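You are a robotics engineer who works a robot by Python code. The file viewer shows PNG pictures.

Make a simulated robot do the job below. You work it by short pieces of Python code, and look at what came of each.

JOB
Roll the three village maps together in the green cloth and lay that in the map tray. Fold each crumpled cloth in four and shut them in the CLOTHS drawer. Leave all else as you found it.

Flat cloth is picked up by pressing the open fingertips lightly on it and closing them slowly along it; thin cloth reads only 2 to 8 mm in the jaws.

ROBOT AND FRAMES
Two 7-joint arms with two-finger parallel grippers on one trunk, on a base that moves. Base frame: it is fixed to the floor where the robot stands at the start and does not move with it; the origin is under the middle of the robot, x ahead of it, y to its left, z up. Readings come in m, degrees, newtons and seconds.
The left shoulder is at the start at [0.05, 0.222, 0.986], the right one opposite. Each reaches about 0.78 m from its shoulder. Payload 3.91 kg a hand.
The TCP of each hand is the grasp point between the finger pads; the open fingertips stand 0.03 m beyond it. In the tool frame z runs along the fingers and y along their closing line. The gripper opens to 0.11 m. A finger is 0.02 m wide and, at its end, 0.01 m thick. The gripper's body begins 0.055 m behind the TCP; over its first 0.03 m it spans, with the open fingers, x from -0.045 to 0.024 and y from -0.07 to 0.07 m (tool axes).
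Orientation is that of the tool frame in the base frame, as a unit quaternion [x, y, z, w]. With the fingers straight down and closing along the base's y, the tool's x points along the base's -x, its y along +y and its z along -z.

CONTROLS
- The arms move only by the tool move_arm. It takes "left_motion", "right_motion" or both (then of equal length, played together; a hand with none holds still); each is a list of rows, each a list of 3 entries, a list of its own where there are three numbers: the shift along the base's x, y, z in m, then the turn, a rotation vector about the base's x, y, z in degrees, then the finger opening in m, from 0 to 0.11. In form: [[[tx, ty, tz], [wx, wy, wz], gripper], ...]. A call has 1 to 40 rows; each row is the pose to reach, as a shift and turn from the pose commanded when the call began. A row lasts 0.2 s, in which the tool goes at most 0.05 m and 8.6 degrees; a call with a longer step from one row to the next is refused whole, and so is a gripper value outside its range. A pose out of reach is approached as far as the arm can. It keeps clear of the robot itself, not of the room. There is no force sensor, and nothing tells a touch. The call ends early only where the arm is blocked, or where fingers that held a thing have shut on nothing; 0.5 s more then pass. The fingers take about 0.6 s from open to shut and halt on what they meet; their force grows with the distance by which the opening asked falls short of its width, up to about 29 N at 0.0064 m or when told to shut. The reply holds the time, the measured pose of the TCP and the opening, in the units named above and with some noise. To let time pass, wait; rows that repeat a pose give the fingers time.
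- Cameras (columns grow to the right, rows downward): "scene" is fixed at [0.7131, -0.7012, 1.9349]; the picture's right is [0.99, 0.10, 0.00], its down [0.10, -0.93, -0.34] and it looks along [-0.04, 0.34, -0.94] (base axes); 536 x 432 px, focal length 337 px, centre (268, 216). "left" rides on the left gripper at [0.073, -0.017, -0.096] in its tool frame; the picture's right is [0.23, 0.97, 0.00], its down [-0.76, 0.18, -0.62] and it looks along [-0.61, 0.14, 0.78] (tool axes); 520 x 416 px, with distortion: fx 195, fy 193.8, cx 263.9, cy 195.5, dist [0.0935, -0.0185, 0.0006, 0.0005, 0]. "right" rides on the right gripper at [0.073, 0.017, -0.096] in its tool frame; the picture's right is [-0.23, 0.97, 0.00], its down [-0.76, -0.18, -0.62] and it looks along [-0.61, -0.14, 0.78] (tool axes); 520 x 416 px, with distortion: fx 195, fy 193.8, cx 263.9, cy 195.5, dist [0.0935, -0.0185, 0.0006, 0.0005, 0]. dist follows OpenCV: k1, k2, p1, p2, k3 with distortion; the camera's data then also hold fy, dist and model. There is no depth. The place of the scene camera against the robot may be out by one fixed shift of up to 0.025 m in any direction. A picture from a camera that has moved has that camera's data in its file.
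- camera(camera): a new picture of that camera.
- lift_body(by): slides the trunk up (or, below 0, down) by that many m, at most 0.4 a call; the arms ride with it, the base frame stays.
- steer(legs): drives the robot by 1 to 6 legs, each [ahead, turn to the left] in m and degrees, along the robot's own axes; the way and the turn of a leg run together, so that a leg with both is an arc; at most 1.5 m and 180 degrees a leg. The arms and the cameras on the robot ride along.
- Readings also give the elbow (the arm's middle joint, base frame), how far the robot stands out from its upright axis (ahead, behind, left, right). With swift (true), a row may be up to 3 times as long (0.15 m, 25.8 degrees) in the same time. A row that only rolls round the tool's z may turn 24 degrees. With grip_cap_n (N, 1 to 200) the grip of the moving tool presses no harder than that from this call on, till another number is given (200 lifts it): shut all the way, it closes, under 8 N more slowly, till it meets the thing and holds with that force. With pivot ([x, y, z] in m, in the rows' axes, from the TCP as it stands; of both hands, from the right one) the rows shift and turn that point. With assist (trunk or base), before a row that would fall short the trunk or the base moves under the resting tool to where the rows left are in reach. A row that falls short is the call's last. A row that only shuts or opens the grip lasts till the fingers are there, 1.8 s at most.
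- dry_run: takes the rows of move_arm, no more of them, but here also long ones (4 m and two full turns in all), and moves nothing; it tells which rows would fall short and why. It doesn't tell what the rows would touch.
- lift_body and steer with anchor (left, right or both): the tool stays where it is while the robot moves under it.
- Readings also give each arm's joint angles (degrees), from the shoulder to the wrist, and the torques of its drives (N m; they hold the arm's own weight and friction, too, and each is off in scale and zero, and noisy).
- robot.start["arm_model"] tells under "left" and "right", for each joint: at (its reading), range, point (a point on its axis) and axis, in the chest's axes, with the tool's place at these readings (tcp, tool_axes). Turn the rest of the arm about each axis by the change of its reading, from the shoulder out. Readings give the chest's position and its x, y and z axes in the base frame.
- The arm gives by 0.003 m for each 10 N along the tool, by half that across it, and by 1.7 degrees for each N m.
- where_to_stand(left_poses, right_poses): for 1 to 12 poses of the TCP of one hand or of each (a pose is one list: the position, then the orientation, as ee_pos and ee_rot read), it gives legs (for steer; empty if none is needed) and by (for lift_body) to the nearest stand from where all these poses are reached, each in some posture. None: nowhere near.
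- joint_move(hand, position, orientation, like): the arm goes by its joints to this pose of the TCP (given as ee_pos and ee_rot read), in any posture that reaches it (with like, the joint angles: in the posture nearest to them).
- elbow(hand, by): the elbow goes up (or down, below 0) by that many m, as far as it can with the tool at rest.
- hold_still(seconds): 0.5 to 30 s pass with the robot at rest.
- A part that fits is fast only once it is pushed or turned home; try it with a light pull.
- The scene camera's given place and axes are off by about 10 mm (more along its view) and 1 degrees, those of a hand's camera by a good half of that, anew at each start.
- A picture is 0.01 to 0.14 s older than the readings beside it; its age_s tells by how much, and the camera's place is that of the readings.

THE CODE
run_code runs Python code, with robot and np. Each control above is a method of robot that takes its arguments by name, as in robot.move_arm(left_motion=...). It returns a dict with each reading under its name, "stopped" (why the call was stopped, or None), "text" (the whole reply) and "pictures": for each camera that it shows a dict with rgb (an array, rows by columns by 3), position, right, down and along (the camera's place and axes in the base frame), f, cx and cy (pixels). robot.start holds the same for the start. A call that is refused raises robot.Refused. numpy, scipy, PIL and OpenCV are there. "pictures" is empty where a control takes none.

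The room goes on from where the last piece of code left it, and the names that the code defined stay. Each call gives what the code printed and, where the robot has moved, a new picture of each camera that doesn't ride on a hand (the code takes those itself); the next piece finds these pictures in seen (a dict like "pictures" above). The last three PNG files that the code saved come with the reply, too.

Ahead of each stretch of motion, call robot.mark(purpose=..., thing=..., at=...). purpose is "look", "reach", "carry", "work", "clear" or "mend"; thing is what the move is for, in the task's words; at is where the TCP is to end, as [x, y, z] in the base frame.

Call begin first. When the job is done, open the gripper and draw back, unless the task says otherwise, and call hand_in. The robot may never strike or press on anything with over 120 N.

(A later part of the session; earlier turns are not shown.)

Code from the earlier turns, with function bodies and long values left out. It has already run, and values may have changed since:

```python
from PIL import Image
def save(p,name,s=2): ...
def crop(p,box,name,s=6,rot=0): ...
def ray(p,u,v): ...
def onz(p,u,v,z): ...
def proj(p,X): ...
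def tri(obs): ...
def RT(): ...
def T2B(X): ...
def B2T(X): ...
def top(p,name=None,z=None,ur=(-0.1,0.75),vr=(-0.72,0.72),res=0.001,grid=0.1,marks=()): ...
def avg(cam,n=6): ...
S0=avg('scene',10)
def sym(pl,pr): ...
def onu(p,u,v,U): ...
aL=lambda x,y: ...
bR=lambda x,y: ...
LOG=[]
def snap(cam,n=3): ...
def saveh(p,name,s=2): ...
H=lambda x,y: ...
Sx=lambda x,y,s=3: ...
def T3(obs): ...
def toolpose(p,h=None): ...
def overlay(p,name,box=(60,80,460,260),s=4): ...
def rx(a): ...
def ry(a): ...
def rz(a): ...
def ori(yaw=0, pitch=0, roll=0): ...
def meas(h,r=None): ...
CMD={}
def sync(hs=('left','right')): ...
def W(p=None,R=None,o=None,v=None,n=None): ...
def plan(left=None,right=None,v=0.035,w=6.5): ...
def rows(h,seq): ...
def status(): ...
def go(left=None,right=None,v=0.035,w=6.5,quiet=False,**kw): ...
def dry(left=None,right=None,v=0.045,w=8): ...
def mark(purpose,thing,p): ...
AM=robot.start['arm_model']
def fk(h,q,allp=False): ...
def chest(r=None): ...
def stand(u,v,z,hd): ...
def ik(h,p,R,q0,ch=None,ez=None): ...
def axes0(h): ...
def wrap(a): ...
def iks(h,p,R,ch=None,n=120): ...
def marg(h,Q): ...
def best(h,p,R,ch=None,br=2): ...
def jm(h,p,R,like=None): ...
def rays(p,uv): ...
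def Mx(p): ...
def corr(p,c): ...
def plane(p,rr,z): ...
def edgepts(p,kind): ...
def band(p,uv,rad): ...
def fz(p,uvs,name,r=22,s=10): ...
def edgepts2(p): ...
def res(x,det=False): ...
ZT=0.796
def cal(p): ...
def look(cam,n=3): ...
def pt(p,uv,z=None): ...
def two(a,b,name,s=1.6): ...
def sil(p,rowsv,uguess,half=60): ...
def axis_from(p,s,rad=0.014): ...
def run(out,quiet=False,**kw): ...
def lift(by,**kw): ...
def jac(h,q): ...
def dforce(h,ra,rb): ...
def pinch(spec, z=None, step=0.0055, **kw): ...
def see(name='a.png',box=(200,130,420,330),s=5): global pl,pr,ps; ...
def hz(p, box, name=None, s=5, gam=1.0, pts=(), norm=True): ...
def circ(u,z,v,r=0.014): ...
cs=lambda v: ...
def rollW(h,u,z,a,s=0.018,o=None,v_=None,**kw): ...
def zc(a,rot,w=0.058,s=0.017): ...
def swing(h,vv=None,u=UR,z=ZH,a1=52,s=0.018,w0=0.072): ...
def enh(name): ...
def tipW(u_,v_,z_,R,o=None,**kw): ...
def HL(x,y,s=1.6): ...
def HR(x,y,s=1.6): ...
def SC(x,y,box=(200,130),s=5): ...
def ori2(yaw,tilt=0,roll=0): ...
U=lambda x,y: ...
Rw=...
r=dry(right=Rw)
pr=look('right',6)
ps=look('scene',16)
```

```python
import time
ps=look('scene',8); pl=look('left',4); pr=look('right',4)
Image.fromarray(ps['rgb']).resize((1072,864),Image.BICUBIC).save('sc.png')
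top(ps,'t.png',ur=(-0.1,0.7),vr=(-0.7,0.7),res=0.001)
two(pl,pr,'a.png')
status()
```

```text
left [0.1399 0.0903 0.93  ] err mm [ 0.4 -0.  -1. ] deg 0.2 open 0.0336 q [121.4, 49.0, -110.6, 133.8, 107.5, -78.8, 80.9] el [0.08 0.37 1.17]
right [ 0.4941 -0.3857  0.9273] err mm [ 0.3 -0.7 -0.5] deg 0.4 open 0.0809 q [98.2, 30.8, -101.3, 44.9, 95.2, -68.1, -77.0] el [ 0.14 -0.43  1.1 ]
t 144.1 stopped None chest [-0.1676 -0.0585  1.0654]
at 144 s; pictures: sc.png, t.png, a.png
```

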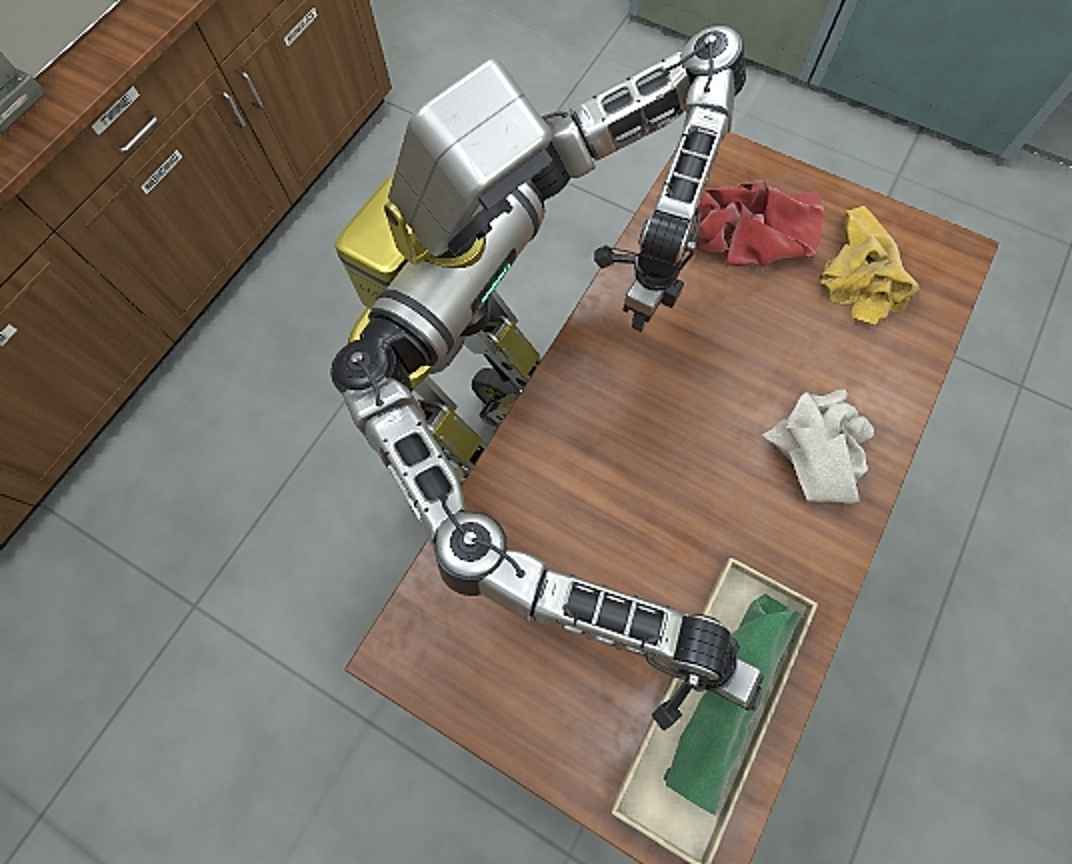

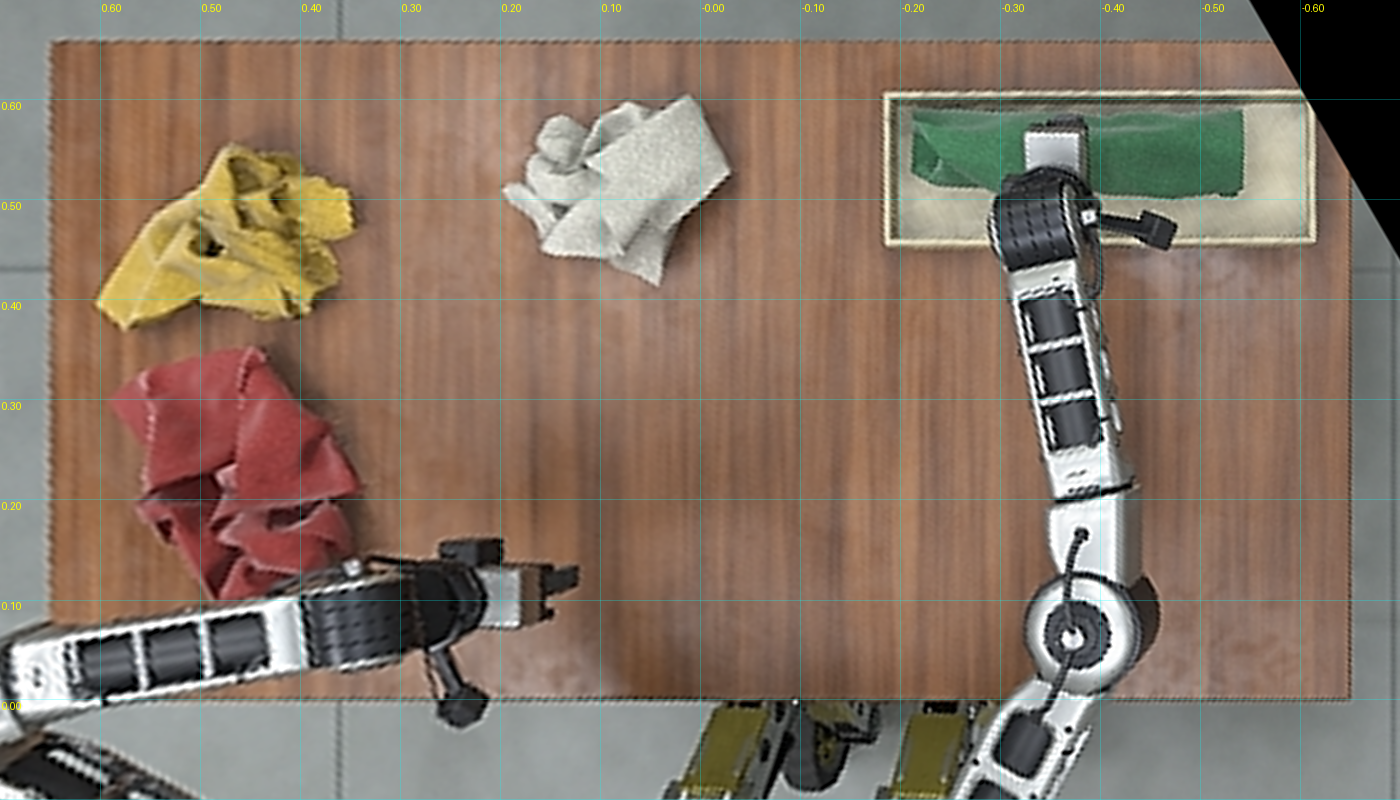

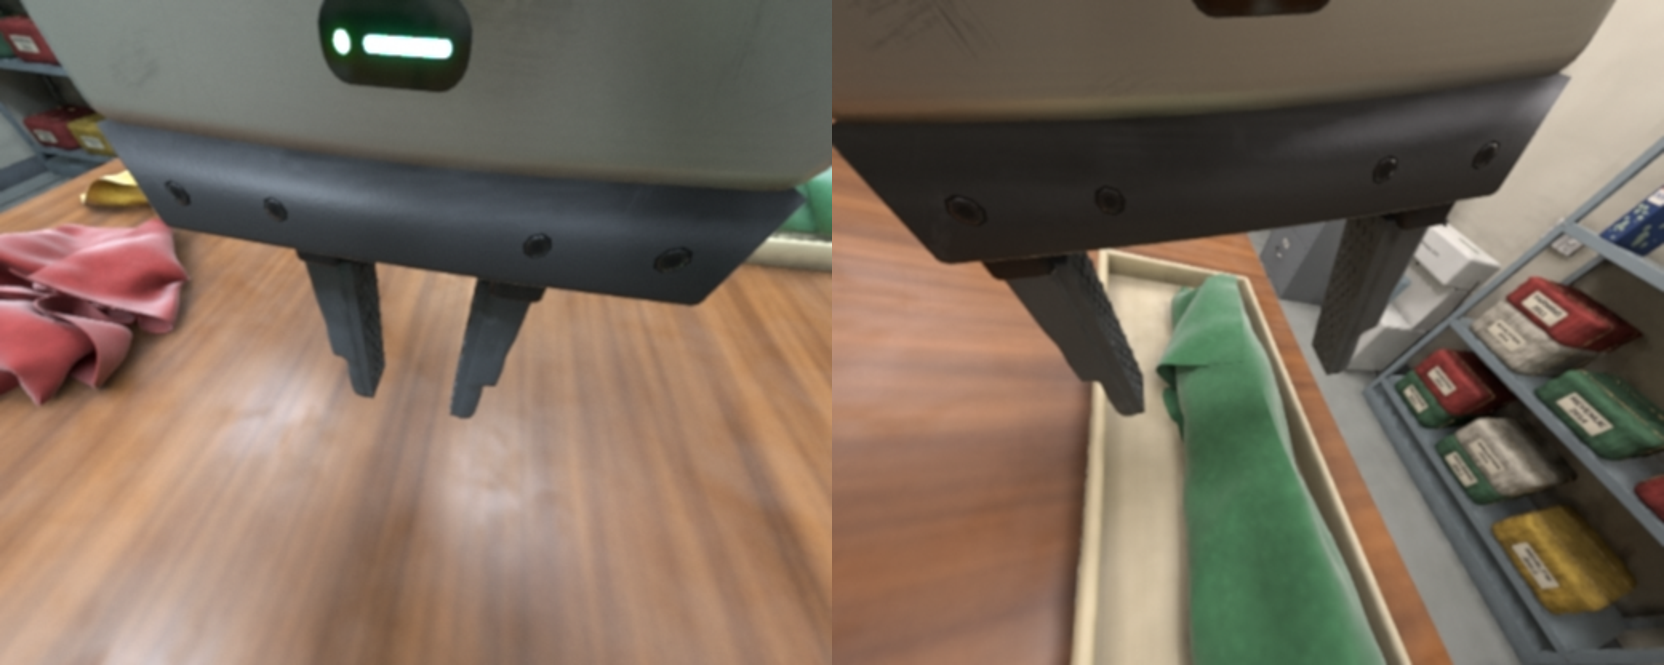

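```python
print(AM['left']['range'])
for R,nm in ((ori(0),'0'),(ori(0,10,10),'0,10,10'),(ori(-45,10,10),'-45'),(ori(45,10,10),'45'),(ori(-90,10,10),'-90')):
    print(nm,best('left',[0.30,0.555,0.831],R),best('left',[0.27,0.43,0.96],R))
top(cal(S0) if 'cam' in S0 else S0,'t.png',z=ZT+0.01,ur=(0.05,0.65),vr=(0.25,0.65),res=0.0006,grid=0.05)
hz(pl,(0,100,160,280),'h.png',s=6)
```

```text
[[-66.0, 170.0], [-23.0, 147.0], [-147.0, 147.0], [2.0, 144.0], [-164.0, 164.0], [-115.0, 115.0], [-172.0, 172.0]]
0 (34, array([  91.,   62., -109.,   35.,  105.,  -81.,  -26.]), array([0.05, 0.41, 1.06])) (19, array([ 127.,   74., -122.,   80.,   99.,  -96.,    6.]), array([-0.02,  0.44,  1.12]))
0,10,10 (45, array([ 86.,  75., -95.,  61.,  85., -70.,  -9.]), array([-0.01,  0.44,  1.06])) (23, array([ 122.,   80., -112.,   94.,   84.,  -92.,   15.]), array([-0.04,  0.45,  1.1 ]))
-45 (45, array([ 86.,  75., -95.,  61.,  85., -70., -54.]), array([-0.01,  0.44,  1.06])) (23, array([ 122.,   80., -112.,   94.,   84.,  -92.,  -30.]), array([-0.04,  0.45,  1.1 ]))
45 (45, array([ 86.,  75., -95.,  61.,  85., -70.,  36.]), array([-0.01,  0.44,  1.06])) (23, array([ 122.,   80., -112.,   94.,   84.,  -92.,   60.]), array([-0.04,  0.45,  1.1 ]))
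-90 (45, array([ 86.,  75., -95.,  61.,  85., -70., -99.]), array([-0.01,  0.44,  1.06])) (23, array([ 122.,   80., -112.,   94.,   84.,  -92.,  -75.]), array([-0.04,  0.45,  1.1 ]))
at 144 s; pictures: t.png, h.png
```

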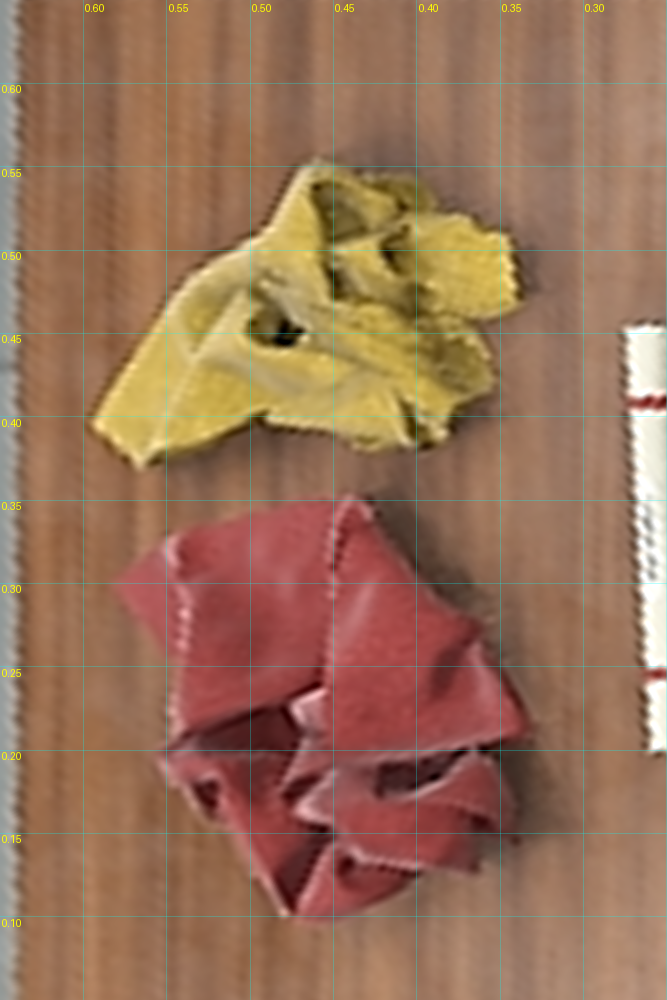

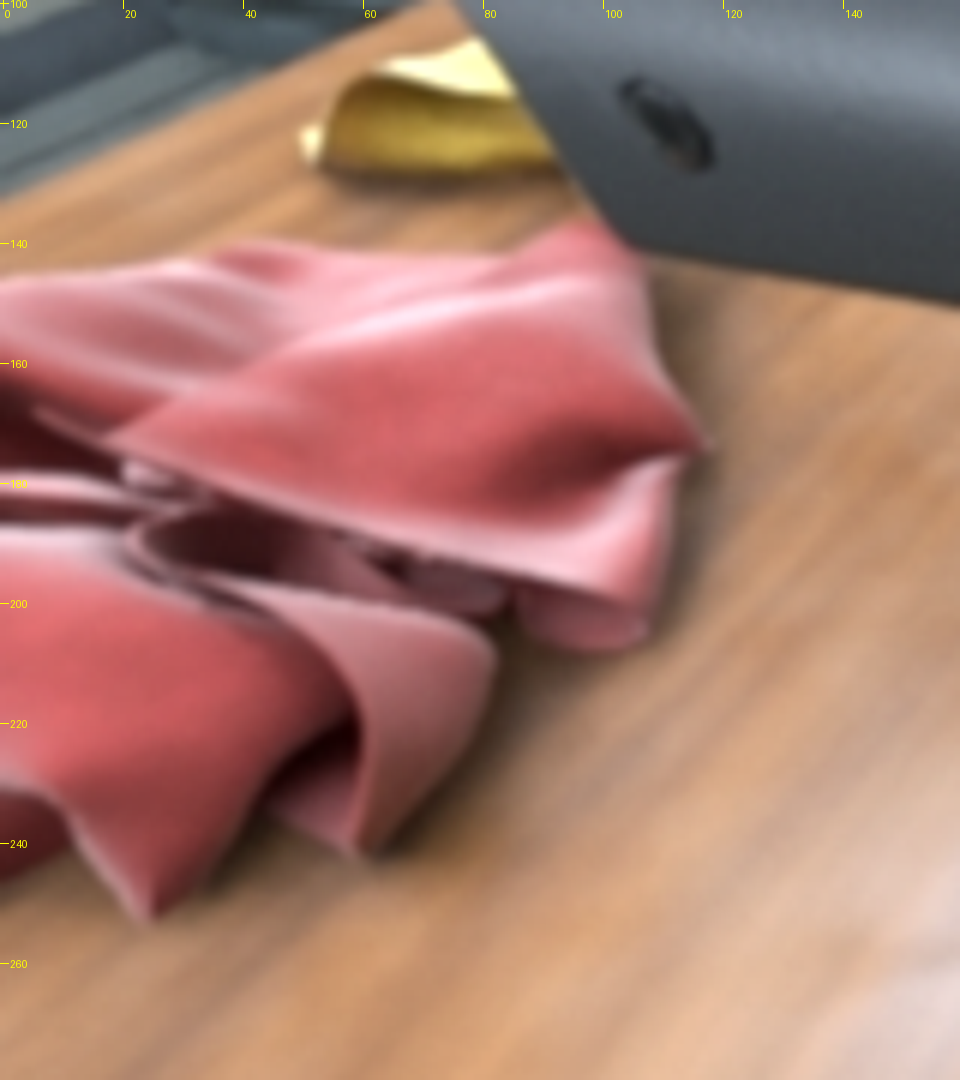

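```python
mark('reach','corner of the red cloth',[0.30,0.555,0.831])
go(left=[W([0.19,0.24,0.955],ori(0,0,4),0.04),W([0.27,0.44,0.96],ori(0,0,10),0.04)],v=0.045)
pl=look('left',6); RED1=pl
hz(pl,(60,120,460,416),'h.png',s=3)
top(pl,'t.png',z=ZT+0.012,ur=(0.05,0.42),vr=(0.28,0.66),res=0.0004,grid=0.05)
```

```text
left [0.2699 0.4402 0.959 ] err mm [-0.1  0.2 -1. ] deg 0.4 open 0.0396 q [124.8, 73.6, -118.7, 84.7, 88.6, -97.6, 9.9] el [-0.01  0.44  1.11]
right [ 0.4942 -0.3853  0.9275] err mm [ 0.5 -0.3 -0.3] deg 0.4 open 0.0809 q [98.3, 30.7, -101.3, 44.7, 95.2, -68.2, -77.2] el [ 0.14 -0.42  1.1 ]
t 146.6 stopped None chest [-0.1675 -0.0584  1.0645]
at 147 s; pictures: scene, h.png, t.png
```

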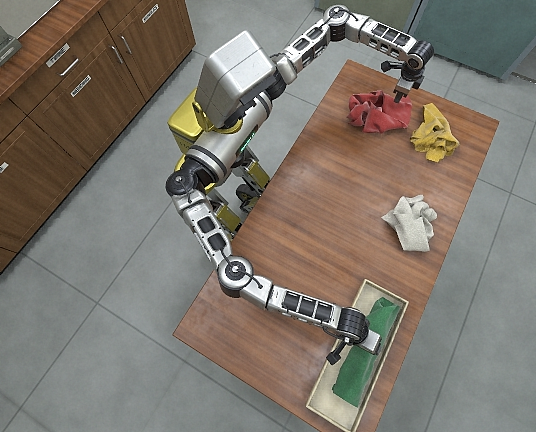

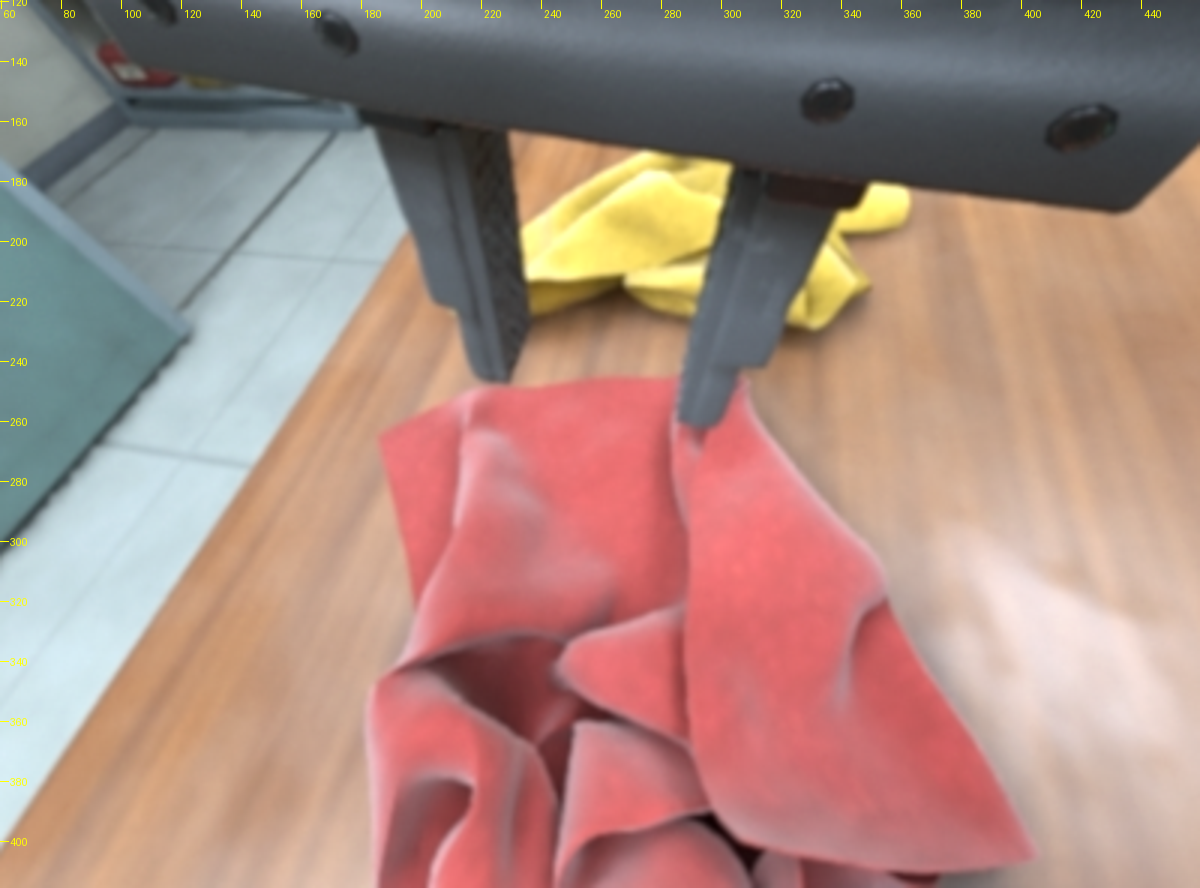

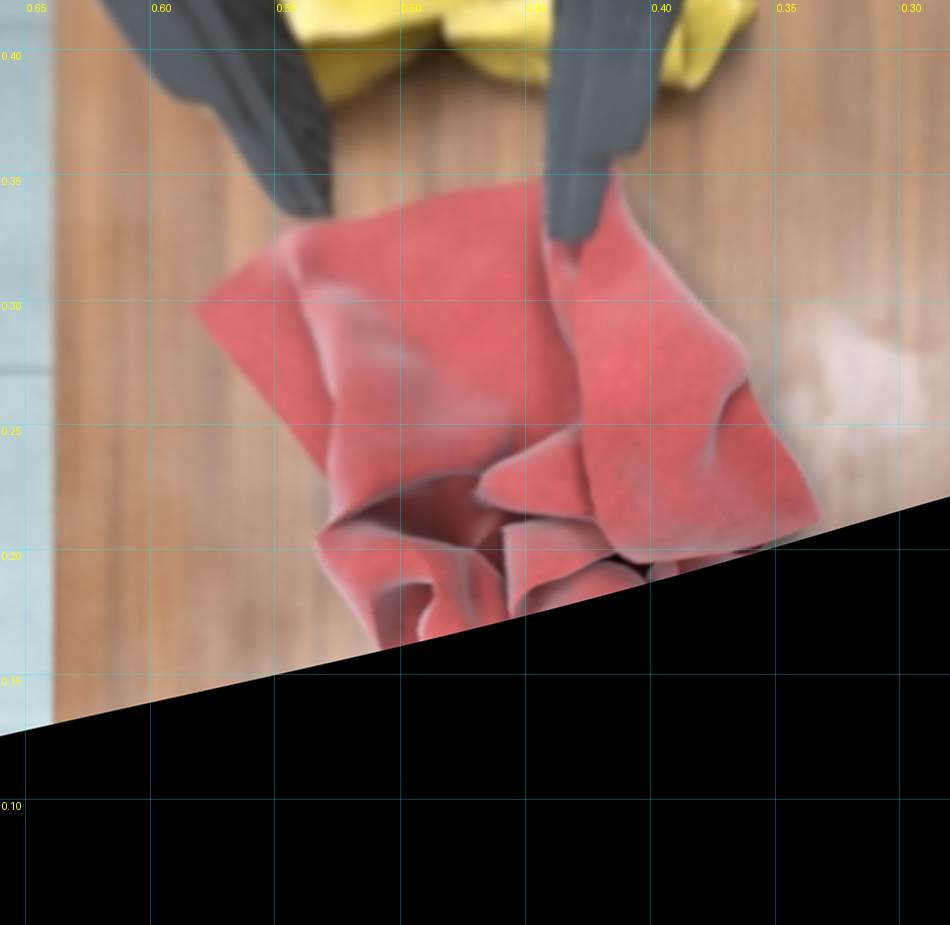

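```python
c=pt(pl,U(186,265.3),ZT+0.002); print(c, pt(pl,U(186,265.3),ZT+0.006))
R=ori2(-7,8)
tip=np.array([c[0],c[1],0])-0.008*R[:,1]*[1,1,0]
print(tip,best('left',np.array([tip[0],tip[1],0.80])-0.03*R[:,2],R))
mark('reach','corner of the red cloth',[tip[0],tip[1],0.831])
go(left=[tipW(tip[0]-0.005,tip[1]-0.03,0.875,R,0.034),tipW(tip[0],tip[1],0.825,R,0.034)],v=0.04)
pl=look('left',4)
hz(pl,(140,150,380,350),'h.png',s=4,pts=[np.array([[tip[0],tip[1],ZT]])+0.017*R[:,1],np.array([[tip[0],tip[1],ZT]])-0.017*R[:,1]])
```

```text
[0.2996 0.5894 0.798 ] [0.2979 0.5866 0.802 ]
[0.2986 0.5815 0.    ] (40, array([  89.,   67., -105.,   35.,  107.,  -75.,  -39.]), array([0.03, 0.42, 1.06]))
left [0.2942 0.5818 0.8539] err mm [-0.3 -0.2 -0.8] deg 0.6 open 0.0341 q [100.1, 66.9, -118.8, 37.9, 112.6, -74.6, -37.3] el [0.03 0.43 1.08]
right [ 0.4941 -0.3852  0.9275] err mm [ 0.3 -0.2 -0.3] deg 0.4 open 0.0809 q [98.2, 30.7, -101.3, 44.8, 95.2, -68.1, -77.1] el [ 0.14 -0.42  1.1 ]
t 148.0 stopped None chest [-0.1676 -0.0584  1.0655]
at 148 s; pictures: scene, h.png
```

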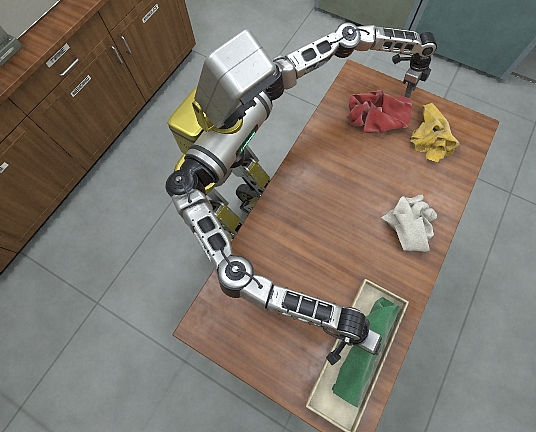

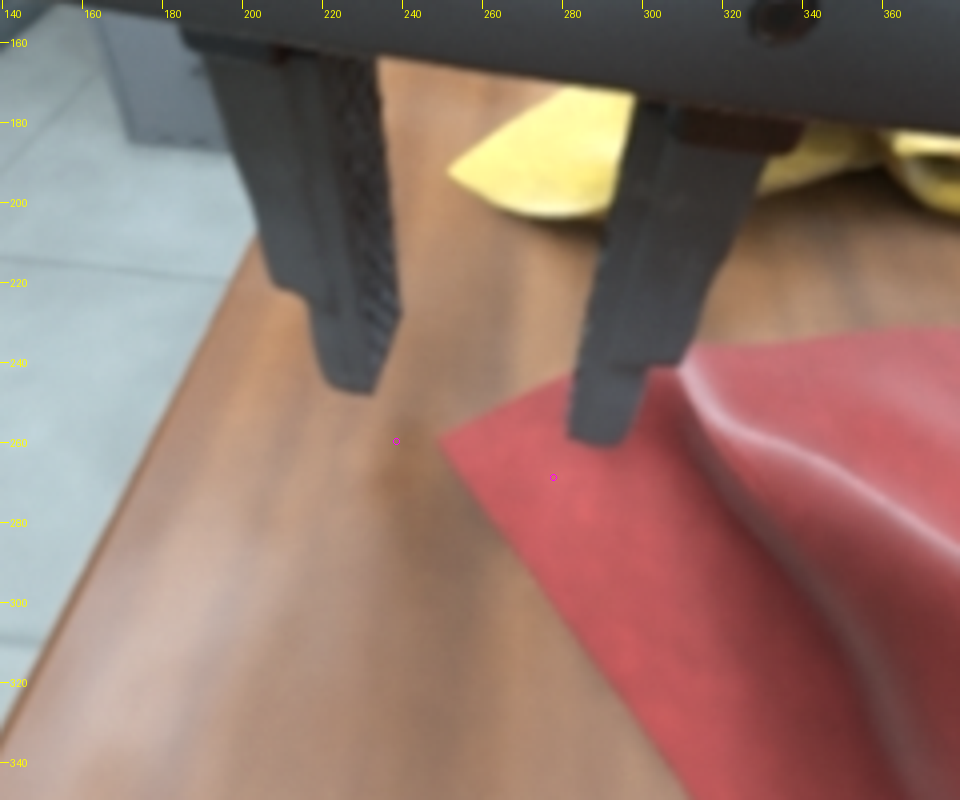

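```python
tip[0]+=0.002
go(left=[tipW(tip[0],tip[1],0.8006,R,0.034,v=0.015)],quiet=True)
mark('work','corner of the red cloth',CMD['left'][0])
pinch({'left':1},step=0.005)
p=CMD['left'][0]
go(left=[W(p+[0,-0.015,0.04])],v=0.025)
pl=look('left',4)
hz(pl,(140,150,380,350),'h.png',s=4)
```

```text
left [0.2992 0.5953 0.8324] err mm [ 0.9 -1.6  2.1] deg 0.4 open 0.0014 q [90.0, 60.1, -114.8, 21.9, 119.2, -75.1, -46.4] el [0.06 0.41 1.06]
right [ 0.494  -0.3858  0.9273] err mm [ 0.3 -0.8 -0.5] deg 0.5 open 0.0809 q [98.2, 30.7, -101.3, 44.8, 95.2, -68.1, -77.1] el [ 0.14 -0.42  1.1 ]
t 150.1 stopped None chest [-0.1678 -0.059   1.0655]
left [0.2981 0.5819 0.8694] err mm [-0.1  0.  -0.9] deg 0.4 open 0.0005 q [100.7, 66.0, -116.3, 35.9, 110.8, -77.3, -37.8] el [0.03 0.42 1.08]
right [ 0.4942 -0.3852  0.9276] err mm [ 0.4 -0.2 -0.2] deg 0.4 open 0.0809 q [98.2, 30.7, -101.3, 44.7, 95.2, -68.1, -77.1] el [ 0.14 -0.42  1.1 ]
t 150.9 stopped None chest [-0.1675 -0.0583  1.0655]
at 151 s; pictures: scene, h.png
```

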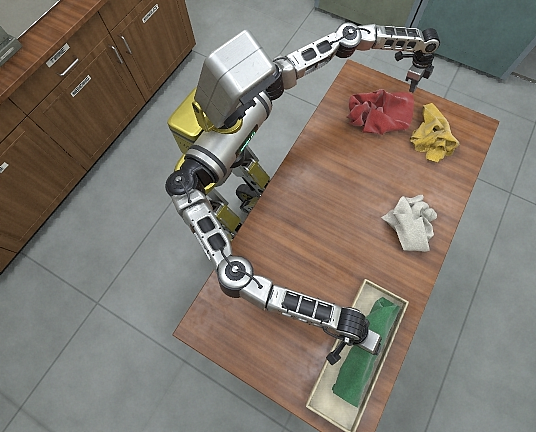

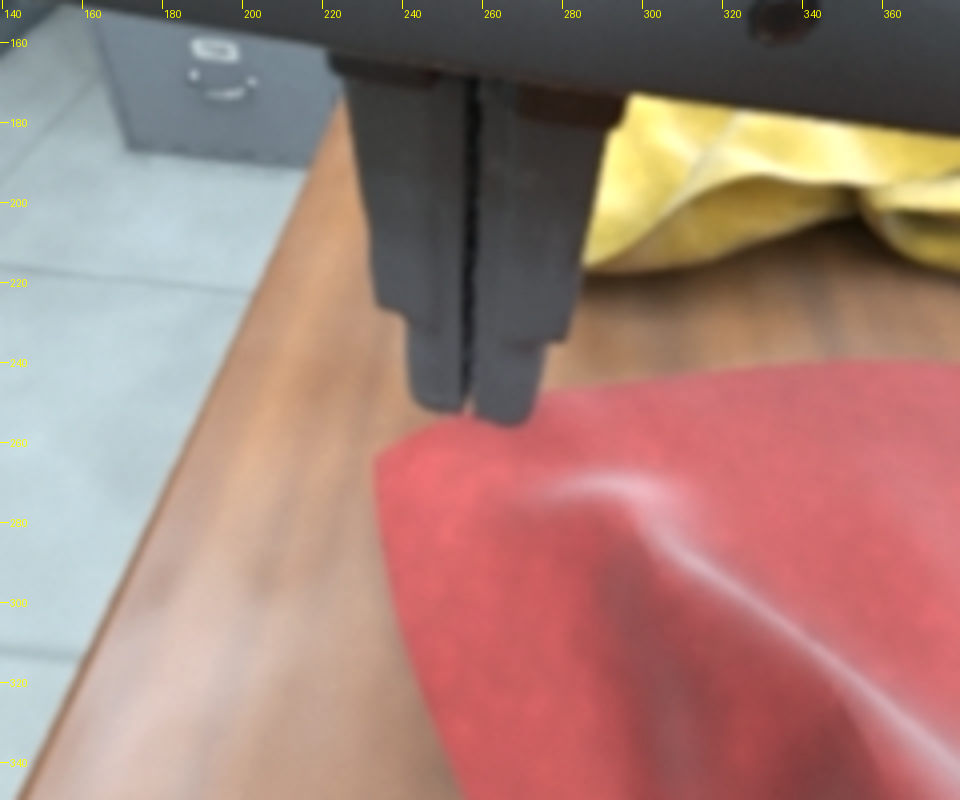

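```python
top(pl,'t.png',z=ZT+0.003,ur=(0.20,0.40),vr=(0.46,0.66),res=0.00025,grid=0.02)
c=pt(pl,U(140+375/4,150+460/4),ZT+0.003); print(c)
```

```text
[0.3073 0.6035 0.799 ]
at 151 s; pictures: t.png
```

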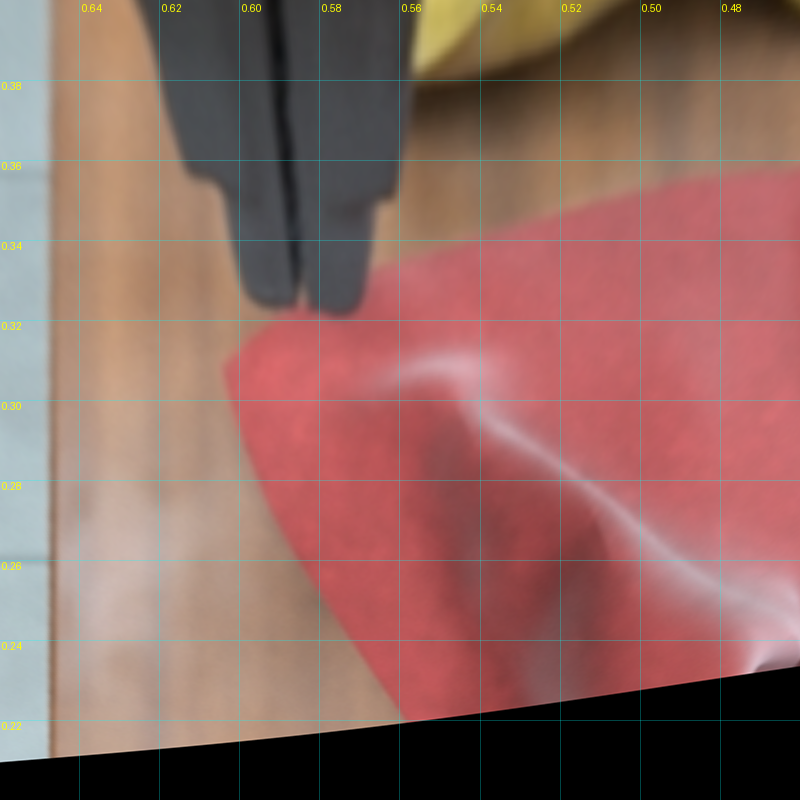

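```python
R=ori2(-16,5)
tip=np.array([0.307,0.6035,0])-0.028*R[:,1]*[1,1,0]+[0.004,-0.001,0]
print(tip,best('left',np.array([tip[0],tip[1],0.80])-0.03*R[:,2],R))
mark('mend','corner of the red cloth',[tip[0],tip[1],0.831])
go(left=[tipW(tip[0],tip[1],0.825,R,0.032,n=3),tipW(tip[0],tip[1],0.8006,R,0.032,v=0.015)])
pl=look('left',3); a=hz(pl,(160,170,360,330),s=4)
pinch({'left':-1},step=0.005)
p=CMD['left'][0]
go(left=[W(p+[0,-0.015,0.04])],v=0.025)
pl=look('left',4)
Image.fromarray(np.hstack([a,hz(pl,(160,170,360,330),s=4)])).save('h.png')
```

```text
[0.3033 0.5756 0.    ] (37, array([  90.,   61., -109.,   28.,  111.,  -78.,  -50.]), array([0.06, 0.41, 1.06]))
left [0.3008 0.5761 0.832 ] err mm [ 0.  -0.2  1.5] deg 0.3 open 0.0314 q [91.5, 61.1, -113.5, 28.1, 114.0, -77.0, -49.6] el [0.06 0.41 1.06]
right [ 0.4938 -0.3856  0.9278] err mm [ 0.1 -0.6 -0. ] deg 0.5 open 0.0809 q [98.2, 30.7, -101.3, 44.7, 95.2, -68.1, -77.1] el [ 0.14 -0.42  1.1 ]
t 152.3 stopped None chest [-0.1679 -0.0589  1.0657]
left [0.2982 0.5632 0.832 ] err mm [1.3 0.4 1.5] deg 0.6 open 0.0024 q [96.8, 65.0, -119.0, 38.9, 113.2, -74.2, -43.8] el [0.04 0.42 1.07]
right [ 0.4939 -0.3854  0.9276] err mm [ 0.1 -0.4 -0.2] deg 0.5 open 0.0809 q [97.9, 30.7, -100.6, 44.7, 94.6, -68.4, -77.1] el [ 0.14 -0.42  1.1 ]
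t 153.5 stopped None chest [-0.168  -0.0588  1.0655]
left [0.2969 0.5482 0.8701] err mm [ 0.   0.3 -0.4] deg 0.5 open 0.0024 q [105.0, 68.3, -118.5, 47.4, 106.8, -78.9, -37.6] el [0.02 0.43 1.09]
right [ 0.4941 -0.3855  0.9275] err mm [ 0.4 -0.5 -0.3] deg 0.4 open 0.0809 q [97.9, 30.7, -100.6, 44.7, 94.6, -68.4, -77.1] el [ 0.14 -0.42  1.1 ]
t 154.3 stopped None chest [-0.1676 -0.0585  1.0654]
at 154 s; pictures: scene, h.png
```

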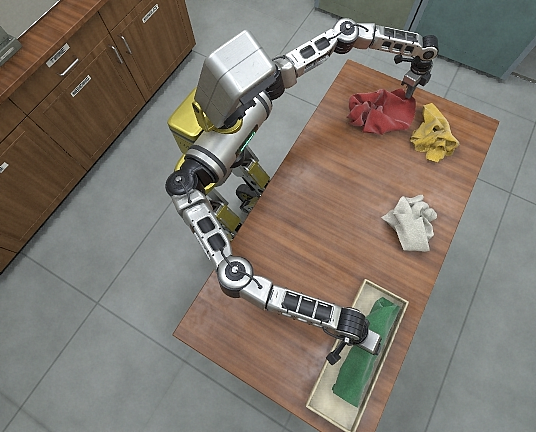

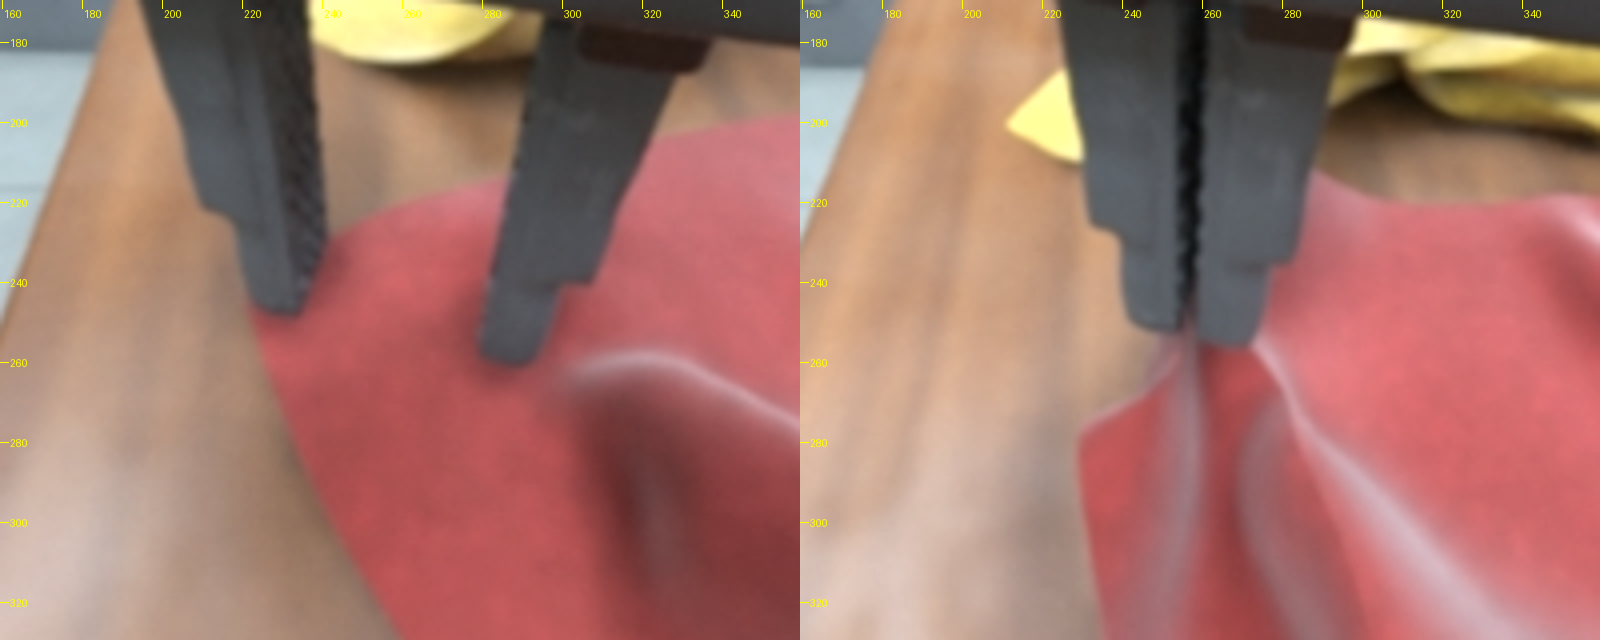

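```python
ch=stand(-0.1675,-0.058,1.156,-1.7)
for p,R_ in (([0.25,0.45,1.10],ori2(-20,25)),([0.23,0.30,1.28],ori2(-35,50)),([0.22,0.08,1.35],ori2(-55,60)),([0.22,0.08,1.35],ori2(-40,60)),([0.22,0.08,1.35],ori2(-55,45)),([0.22,0.08,1.40],ori2(-55,60))):
    print(p,best('left',p,R_,ch))
for p,R_ in (([0.22,-0.22,1.0],ori2(75,65)),([0.22,-0.22,1.0],ori2(60,70)),([0.22,0.05,1.0],ori2(75,70)),([0.35,-0.3,1.02],ori2(75,45))):
    print(p,best('right',p,R_,ch))
```

```text
[0.25, 0.45, 1.1] (24, array([-14.,  87.,  39.,  91.,  96., -91., -18.]), array([-0.09,  0.46,  1.15]))
[0.23, 0.3, 1.28] (27, array([123.,  85., -73., 102., 114., -88.,  -5.]), array([-0.07,  0.46,  1.19]))
[0.22, 0.08, 1.35] (44, array([126.,  61., -71., 108., 119., -69.,  10.]), array([0.02, 0.41, 1.26]))
[0.22, 0.08, 1.35] (42, array([128.,  59., -70., 113., 105., -73.,  30.]), array([0.03, 0.4 , 1.27]))
[0.22, 0.08, 1.35] (32, array([138.,  52., -84.,  98., 126., -82.,   6.]), array([0.03, 0.38, 1.3 ]))
[0.22, 0.08, 1.4] (40, array([130.,  54., -70.,  97., 121., -75.,   9.]), array([0.04, 0.39, 1.28]))
[0.22, -0.22, 1.0] (57, array([ 17.,  57., -17., 120., 107., -58., -47.]), array([-0.06, -0.53,  1.  ]))
[0.22, -0.22, 1.0] (70, array([  4.,  59., -11., 129.,  94., -41., -33.]), array([-0.1 , -0.54,  1.  ]))
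[0.22, 0.05, 1.0] (50, array([ 72.,  27., -89., 115.,  46., -23.,  28.]), array([ 0.13, -0.41,  1.07]))
[0.35, -0.3, 1.02] (45, array([ 77.,  57., -72.,  83., 119., -69., -56.]), array([ 0.04, -0.53,  1.12]))
at 154 s; pictures: none, as the robot has not moved
```

```python
mark('carry','red cloth',[0.22,0.10,1.36])
lift(0.09)
L=[W([0.25,0.46,1.12],ori2(-22,24)),W([0.23,0.33,1.30],ori2(-35,48)),W([0.22,0.10,1.37],ori2(-50,58))]
Rr=[W([0.43,-0.34,1.02],ori(85,25,15),0.07),W([0.31,-0.28,1.01],ori2(65,50),0.05),W([0.22,-0.22,1.0],ori2(72,65),0.04)]
r=dry(left=L,right=Rr)
if 'every row' in r['text']:
    go(left=L,right=Rr,v=0.042,w=7,grip_cap_n=200)
    see(box=(250,60,470,260),s=4)
```

```text
None
19 rows; every row is in reach
left [0.2195 0.0994 1.3708] err mm [-0.5 -0.6  0.8] deg 0.2 open 0.0024 q [144.7, 60.5, -90.1, 103.6, 124.9, -68.9, 8.5] el [-0.01  0.41  1.29]
right [ 0.2199 -0.22    1.0013] err mm [-0.1  0.   1.3] deg 0.3 open 0.0389 q [74.8, 76.9, -88.8, 122.6, 135.3, -30.1, -64.2] el [-0.05 -0.57  1.13]
t 160.4 stopped None chest [-0.1675 -0.0583  1.1552]
at 161 s; pictures: scene, a.png, s.png
```

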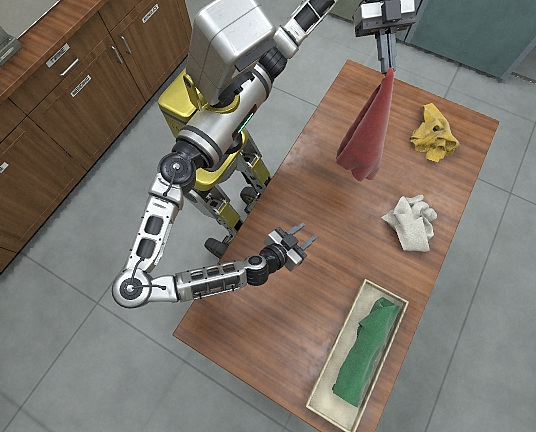

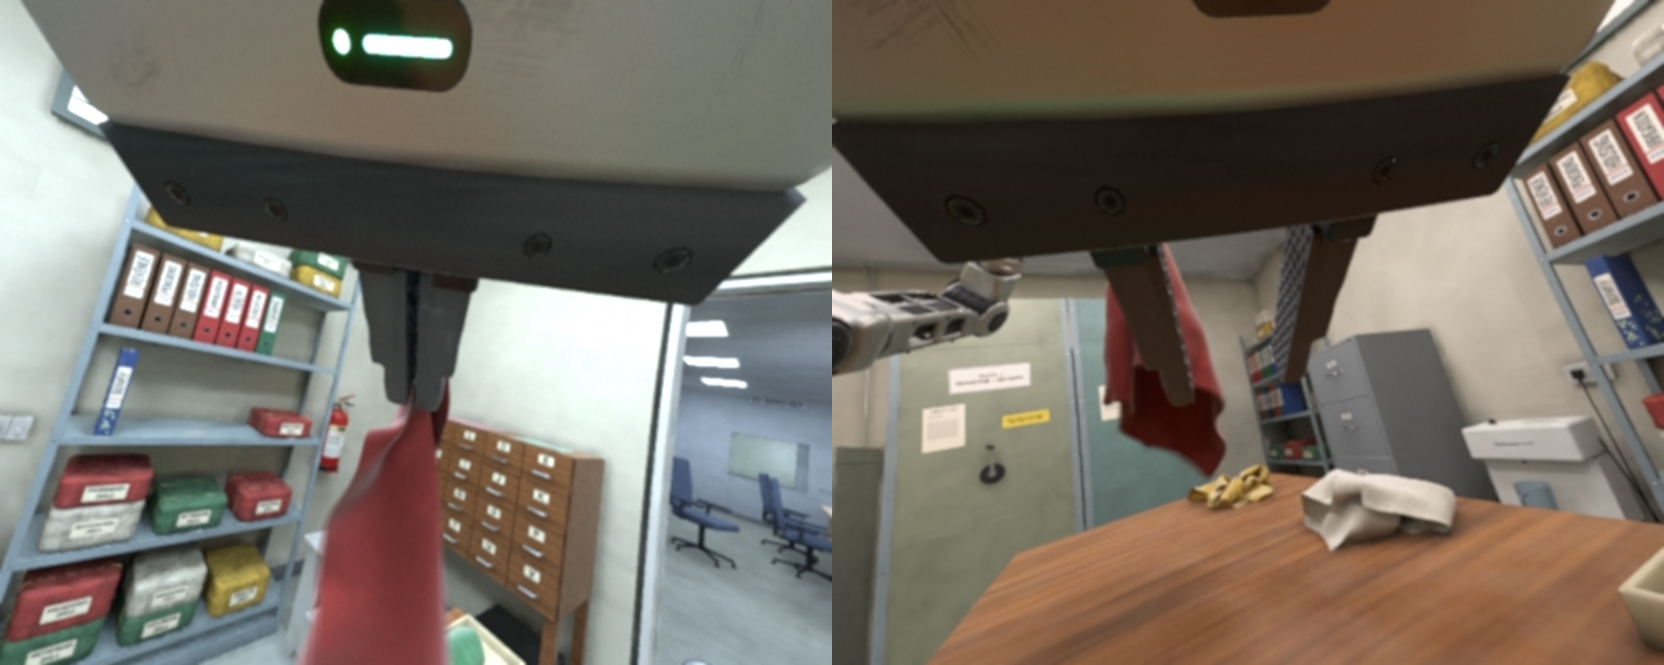

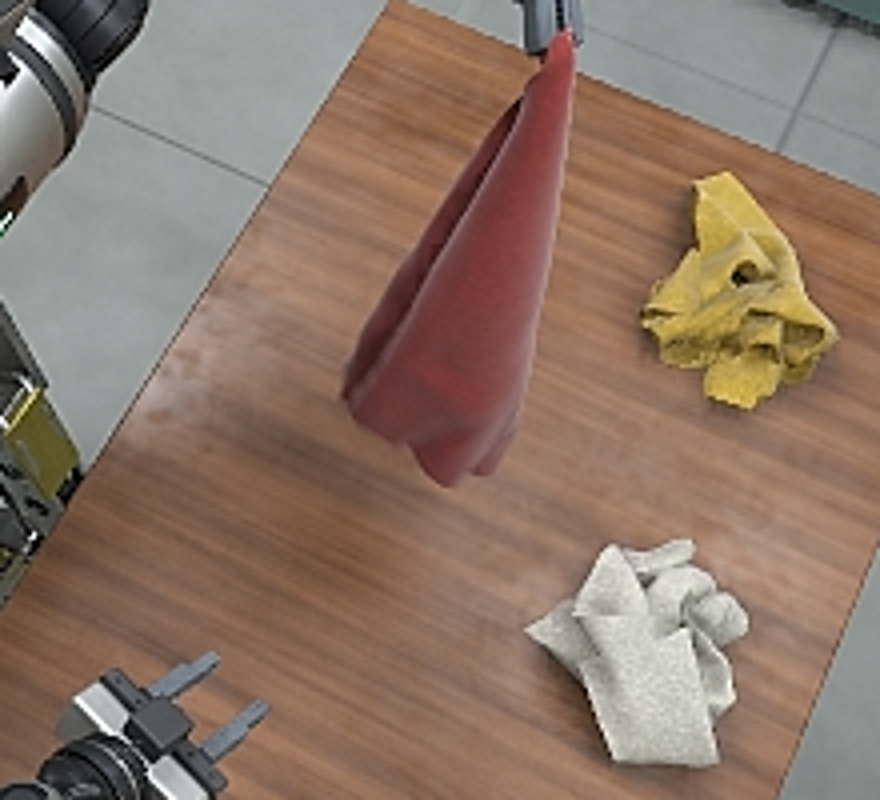

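```python
time.sleep(2.0)
pr=look('right',6); ps=look('scene',6)
hz(pr,(150,140,270,310),'h.png',s=6,gam=0.6)
hz(ps,(320,60,410,195),'s.png',s=8,gam=0.7)
```

```text
at 165 s; pictures: h.png, s.png
```

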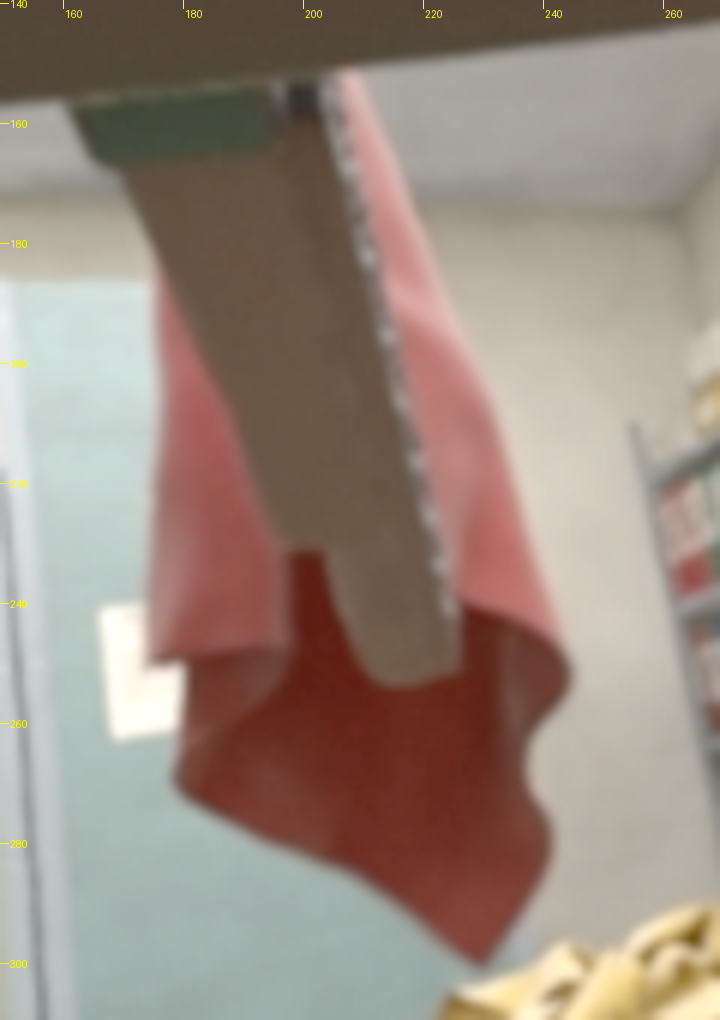

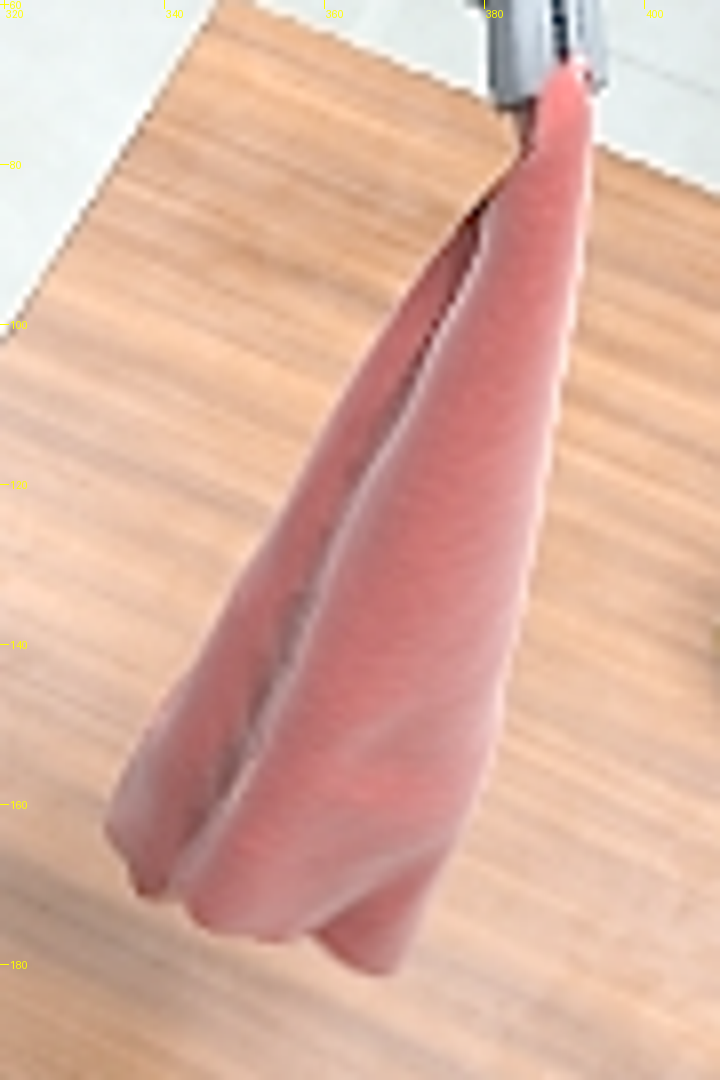

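```python
pr2=look('right',3); ps2=look('scene',3)
print(np.abs(pr2['rgb'].astype(int)-pr['rgb']).mean(), np.abs(ps2['rgb'].astype(int)-ps['rgb'])[60:195,320:410].mean())
for a in ((174,250),(178.5,269),(197,247),(244,252),(229.5,300)):
    for b in ((333,162.5),(337.5,171),(341.5,171),(345,175.5),(357,176),(367,180.5)):
        X,e=T3([(pr,*U(*a)),(ps,*b)]); 
        if np.max(e)<0.012 or True: print(a,b,X,np.round(e,4))
hz(pr2,(150,140,270,310),'h.png',s=6,gam=0.6)
hz(ps2,(320,60,410,195),'s.png',s=8,gam=0.7)
```

```text
5.2904493343195265 4.795528120713306
(174, 250) (333, 162.5) [0.191  0.0255 1.0183] [0.0042 0.0042]
(174, 250) (337.5, 171) [0.2027 0.0091 1.0148] [0.0168 0.0168]
(174, 250) (341.5, 171) [0.2081 0.015  1.0154] [0.0219 0.0219]
(174, 250) (345, 175.5) [0.2157 0.0077 1.0141] [0.0299 0.0299]
(174, 250) (357, 176) [0.2322 0.023  1.0167] [0.0455 0.0455]
(174, 250) (367, 180.5) [0.2483 0.0233 1.0182] [0.0615 0.0615]
(178.5, 269) (333, 162.5) [0.1916 0.043  0.9884] [0.0003 0.0003]
(178.5, 269) (337.5, 171) [0.2036 0.0257 0.9859] [0.0135 0.0135]
(178.5, 269) (341.5, 171) [0.2093 0.0324 0.9859] [0.0187 0.0187]
(178.5, 269) (345, 175.5) [0.2171 0.0246 0.9851] [0.027 0.027]
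(178.5, 269) (357, 176) [0.2342 0.0417 0.9862] [0.043 0.043]
(178.5, 269) (367, 180.5) [0.2509 0.0423 0.9874] [0.0595 0.0595]
(197, 247) (333, 162.5) [0.2086 0.0212 1.0194] [0.0133 0.0133]
(197, 247) (337.5, 171) [0.2196 0.0072 1.0152] [0.0001 0.0001]
(197, 247) (341.5, 171) [0.2254 0.0139 1.0156] [0.0047 0.0047]
(197, 247) (345, 175.5) [0.2328 0.0079 1.0139] [0.013 0.013]
(197, 247) (357, 176) [0.2504 0.0258 1.0157] [0.0276 0.0276]
(197, 247) (367, 180.5) [0.2669 0.0289 1.0163] [0.0434 0.0434]
(244, 252) (333, 162.5) [0.243  0.0048 1.0074] [0.0527 0.0527]
(244, 252) (337.5, 171) [ 0.254  -0.0038  1.0017] [0.0384 0.0384]
(244, 252) (341.5, 171) [0.261  0.0044 1.0012] [0.0347 0.0347]
(244, 252) (345, 175.5) [0.2688 0.0016 0.9985] [0.026 0.026]
(244, 252) (357, 176) [0.2902 0.0245 0.9974] [0.014 0.014]
(244, 252) (367, 180.5) [0.3094 0.0337 0.9952] [0.0008 0.0008]
(229.5, 300) (333, 162.5) [0.2277 0.0581 0.9296] [0.0444 0.0444]
(229.5, 300) (337.5, 171) [0.2397 0.0466 0.9254] [0.029 0.029]
(229.5, 300) (341.5, 171) [0.2468 0.0568 0.9226] [0.0246 0.0246]
(229.5, 300) (345, 175.5) [0.2551 0.0527 0.9203] [0.0152 0.0152]
(229.5, 300) (357, 176) [0.2769 0.0806 0.9129] [0.0012 0.0012]
(229.5, 300) (367, 180.5) [0.2968 0.0905 0.9084] [0.0156 0.0156]
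at 166 s; pictures: h.png, s.png
```

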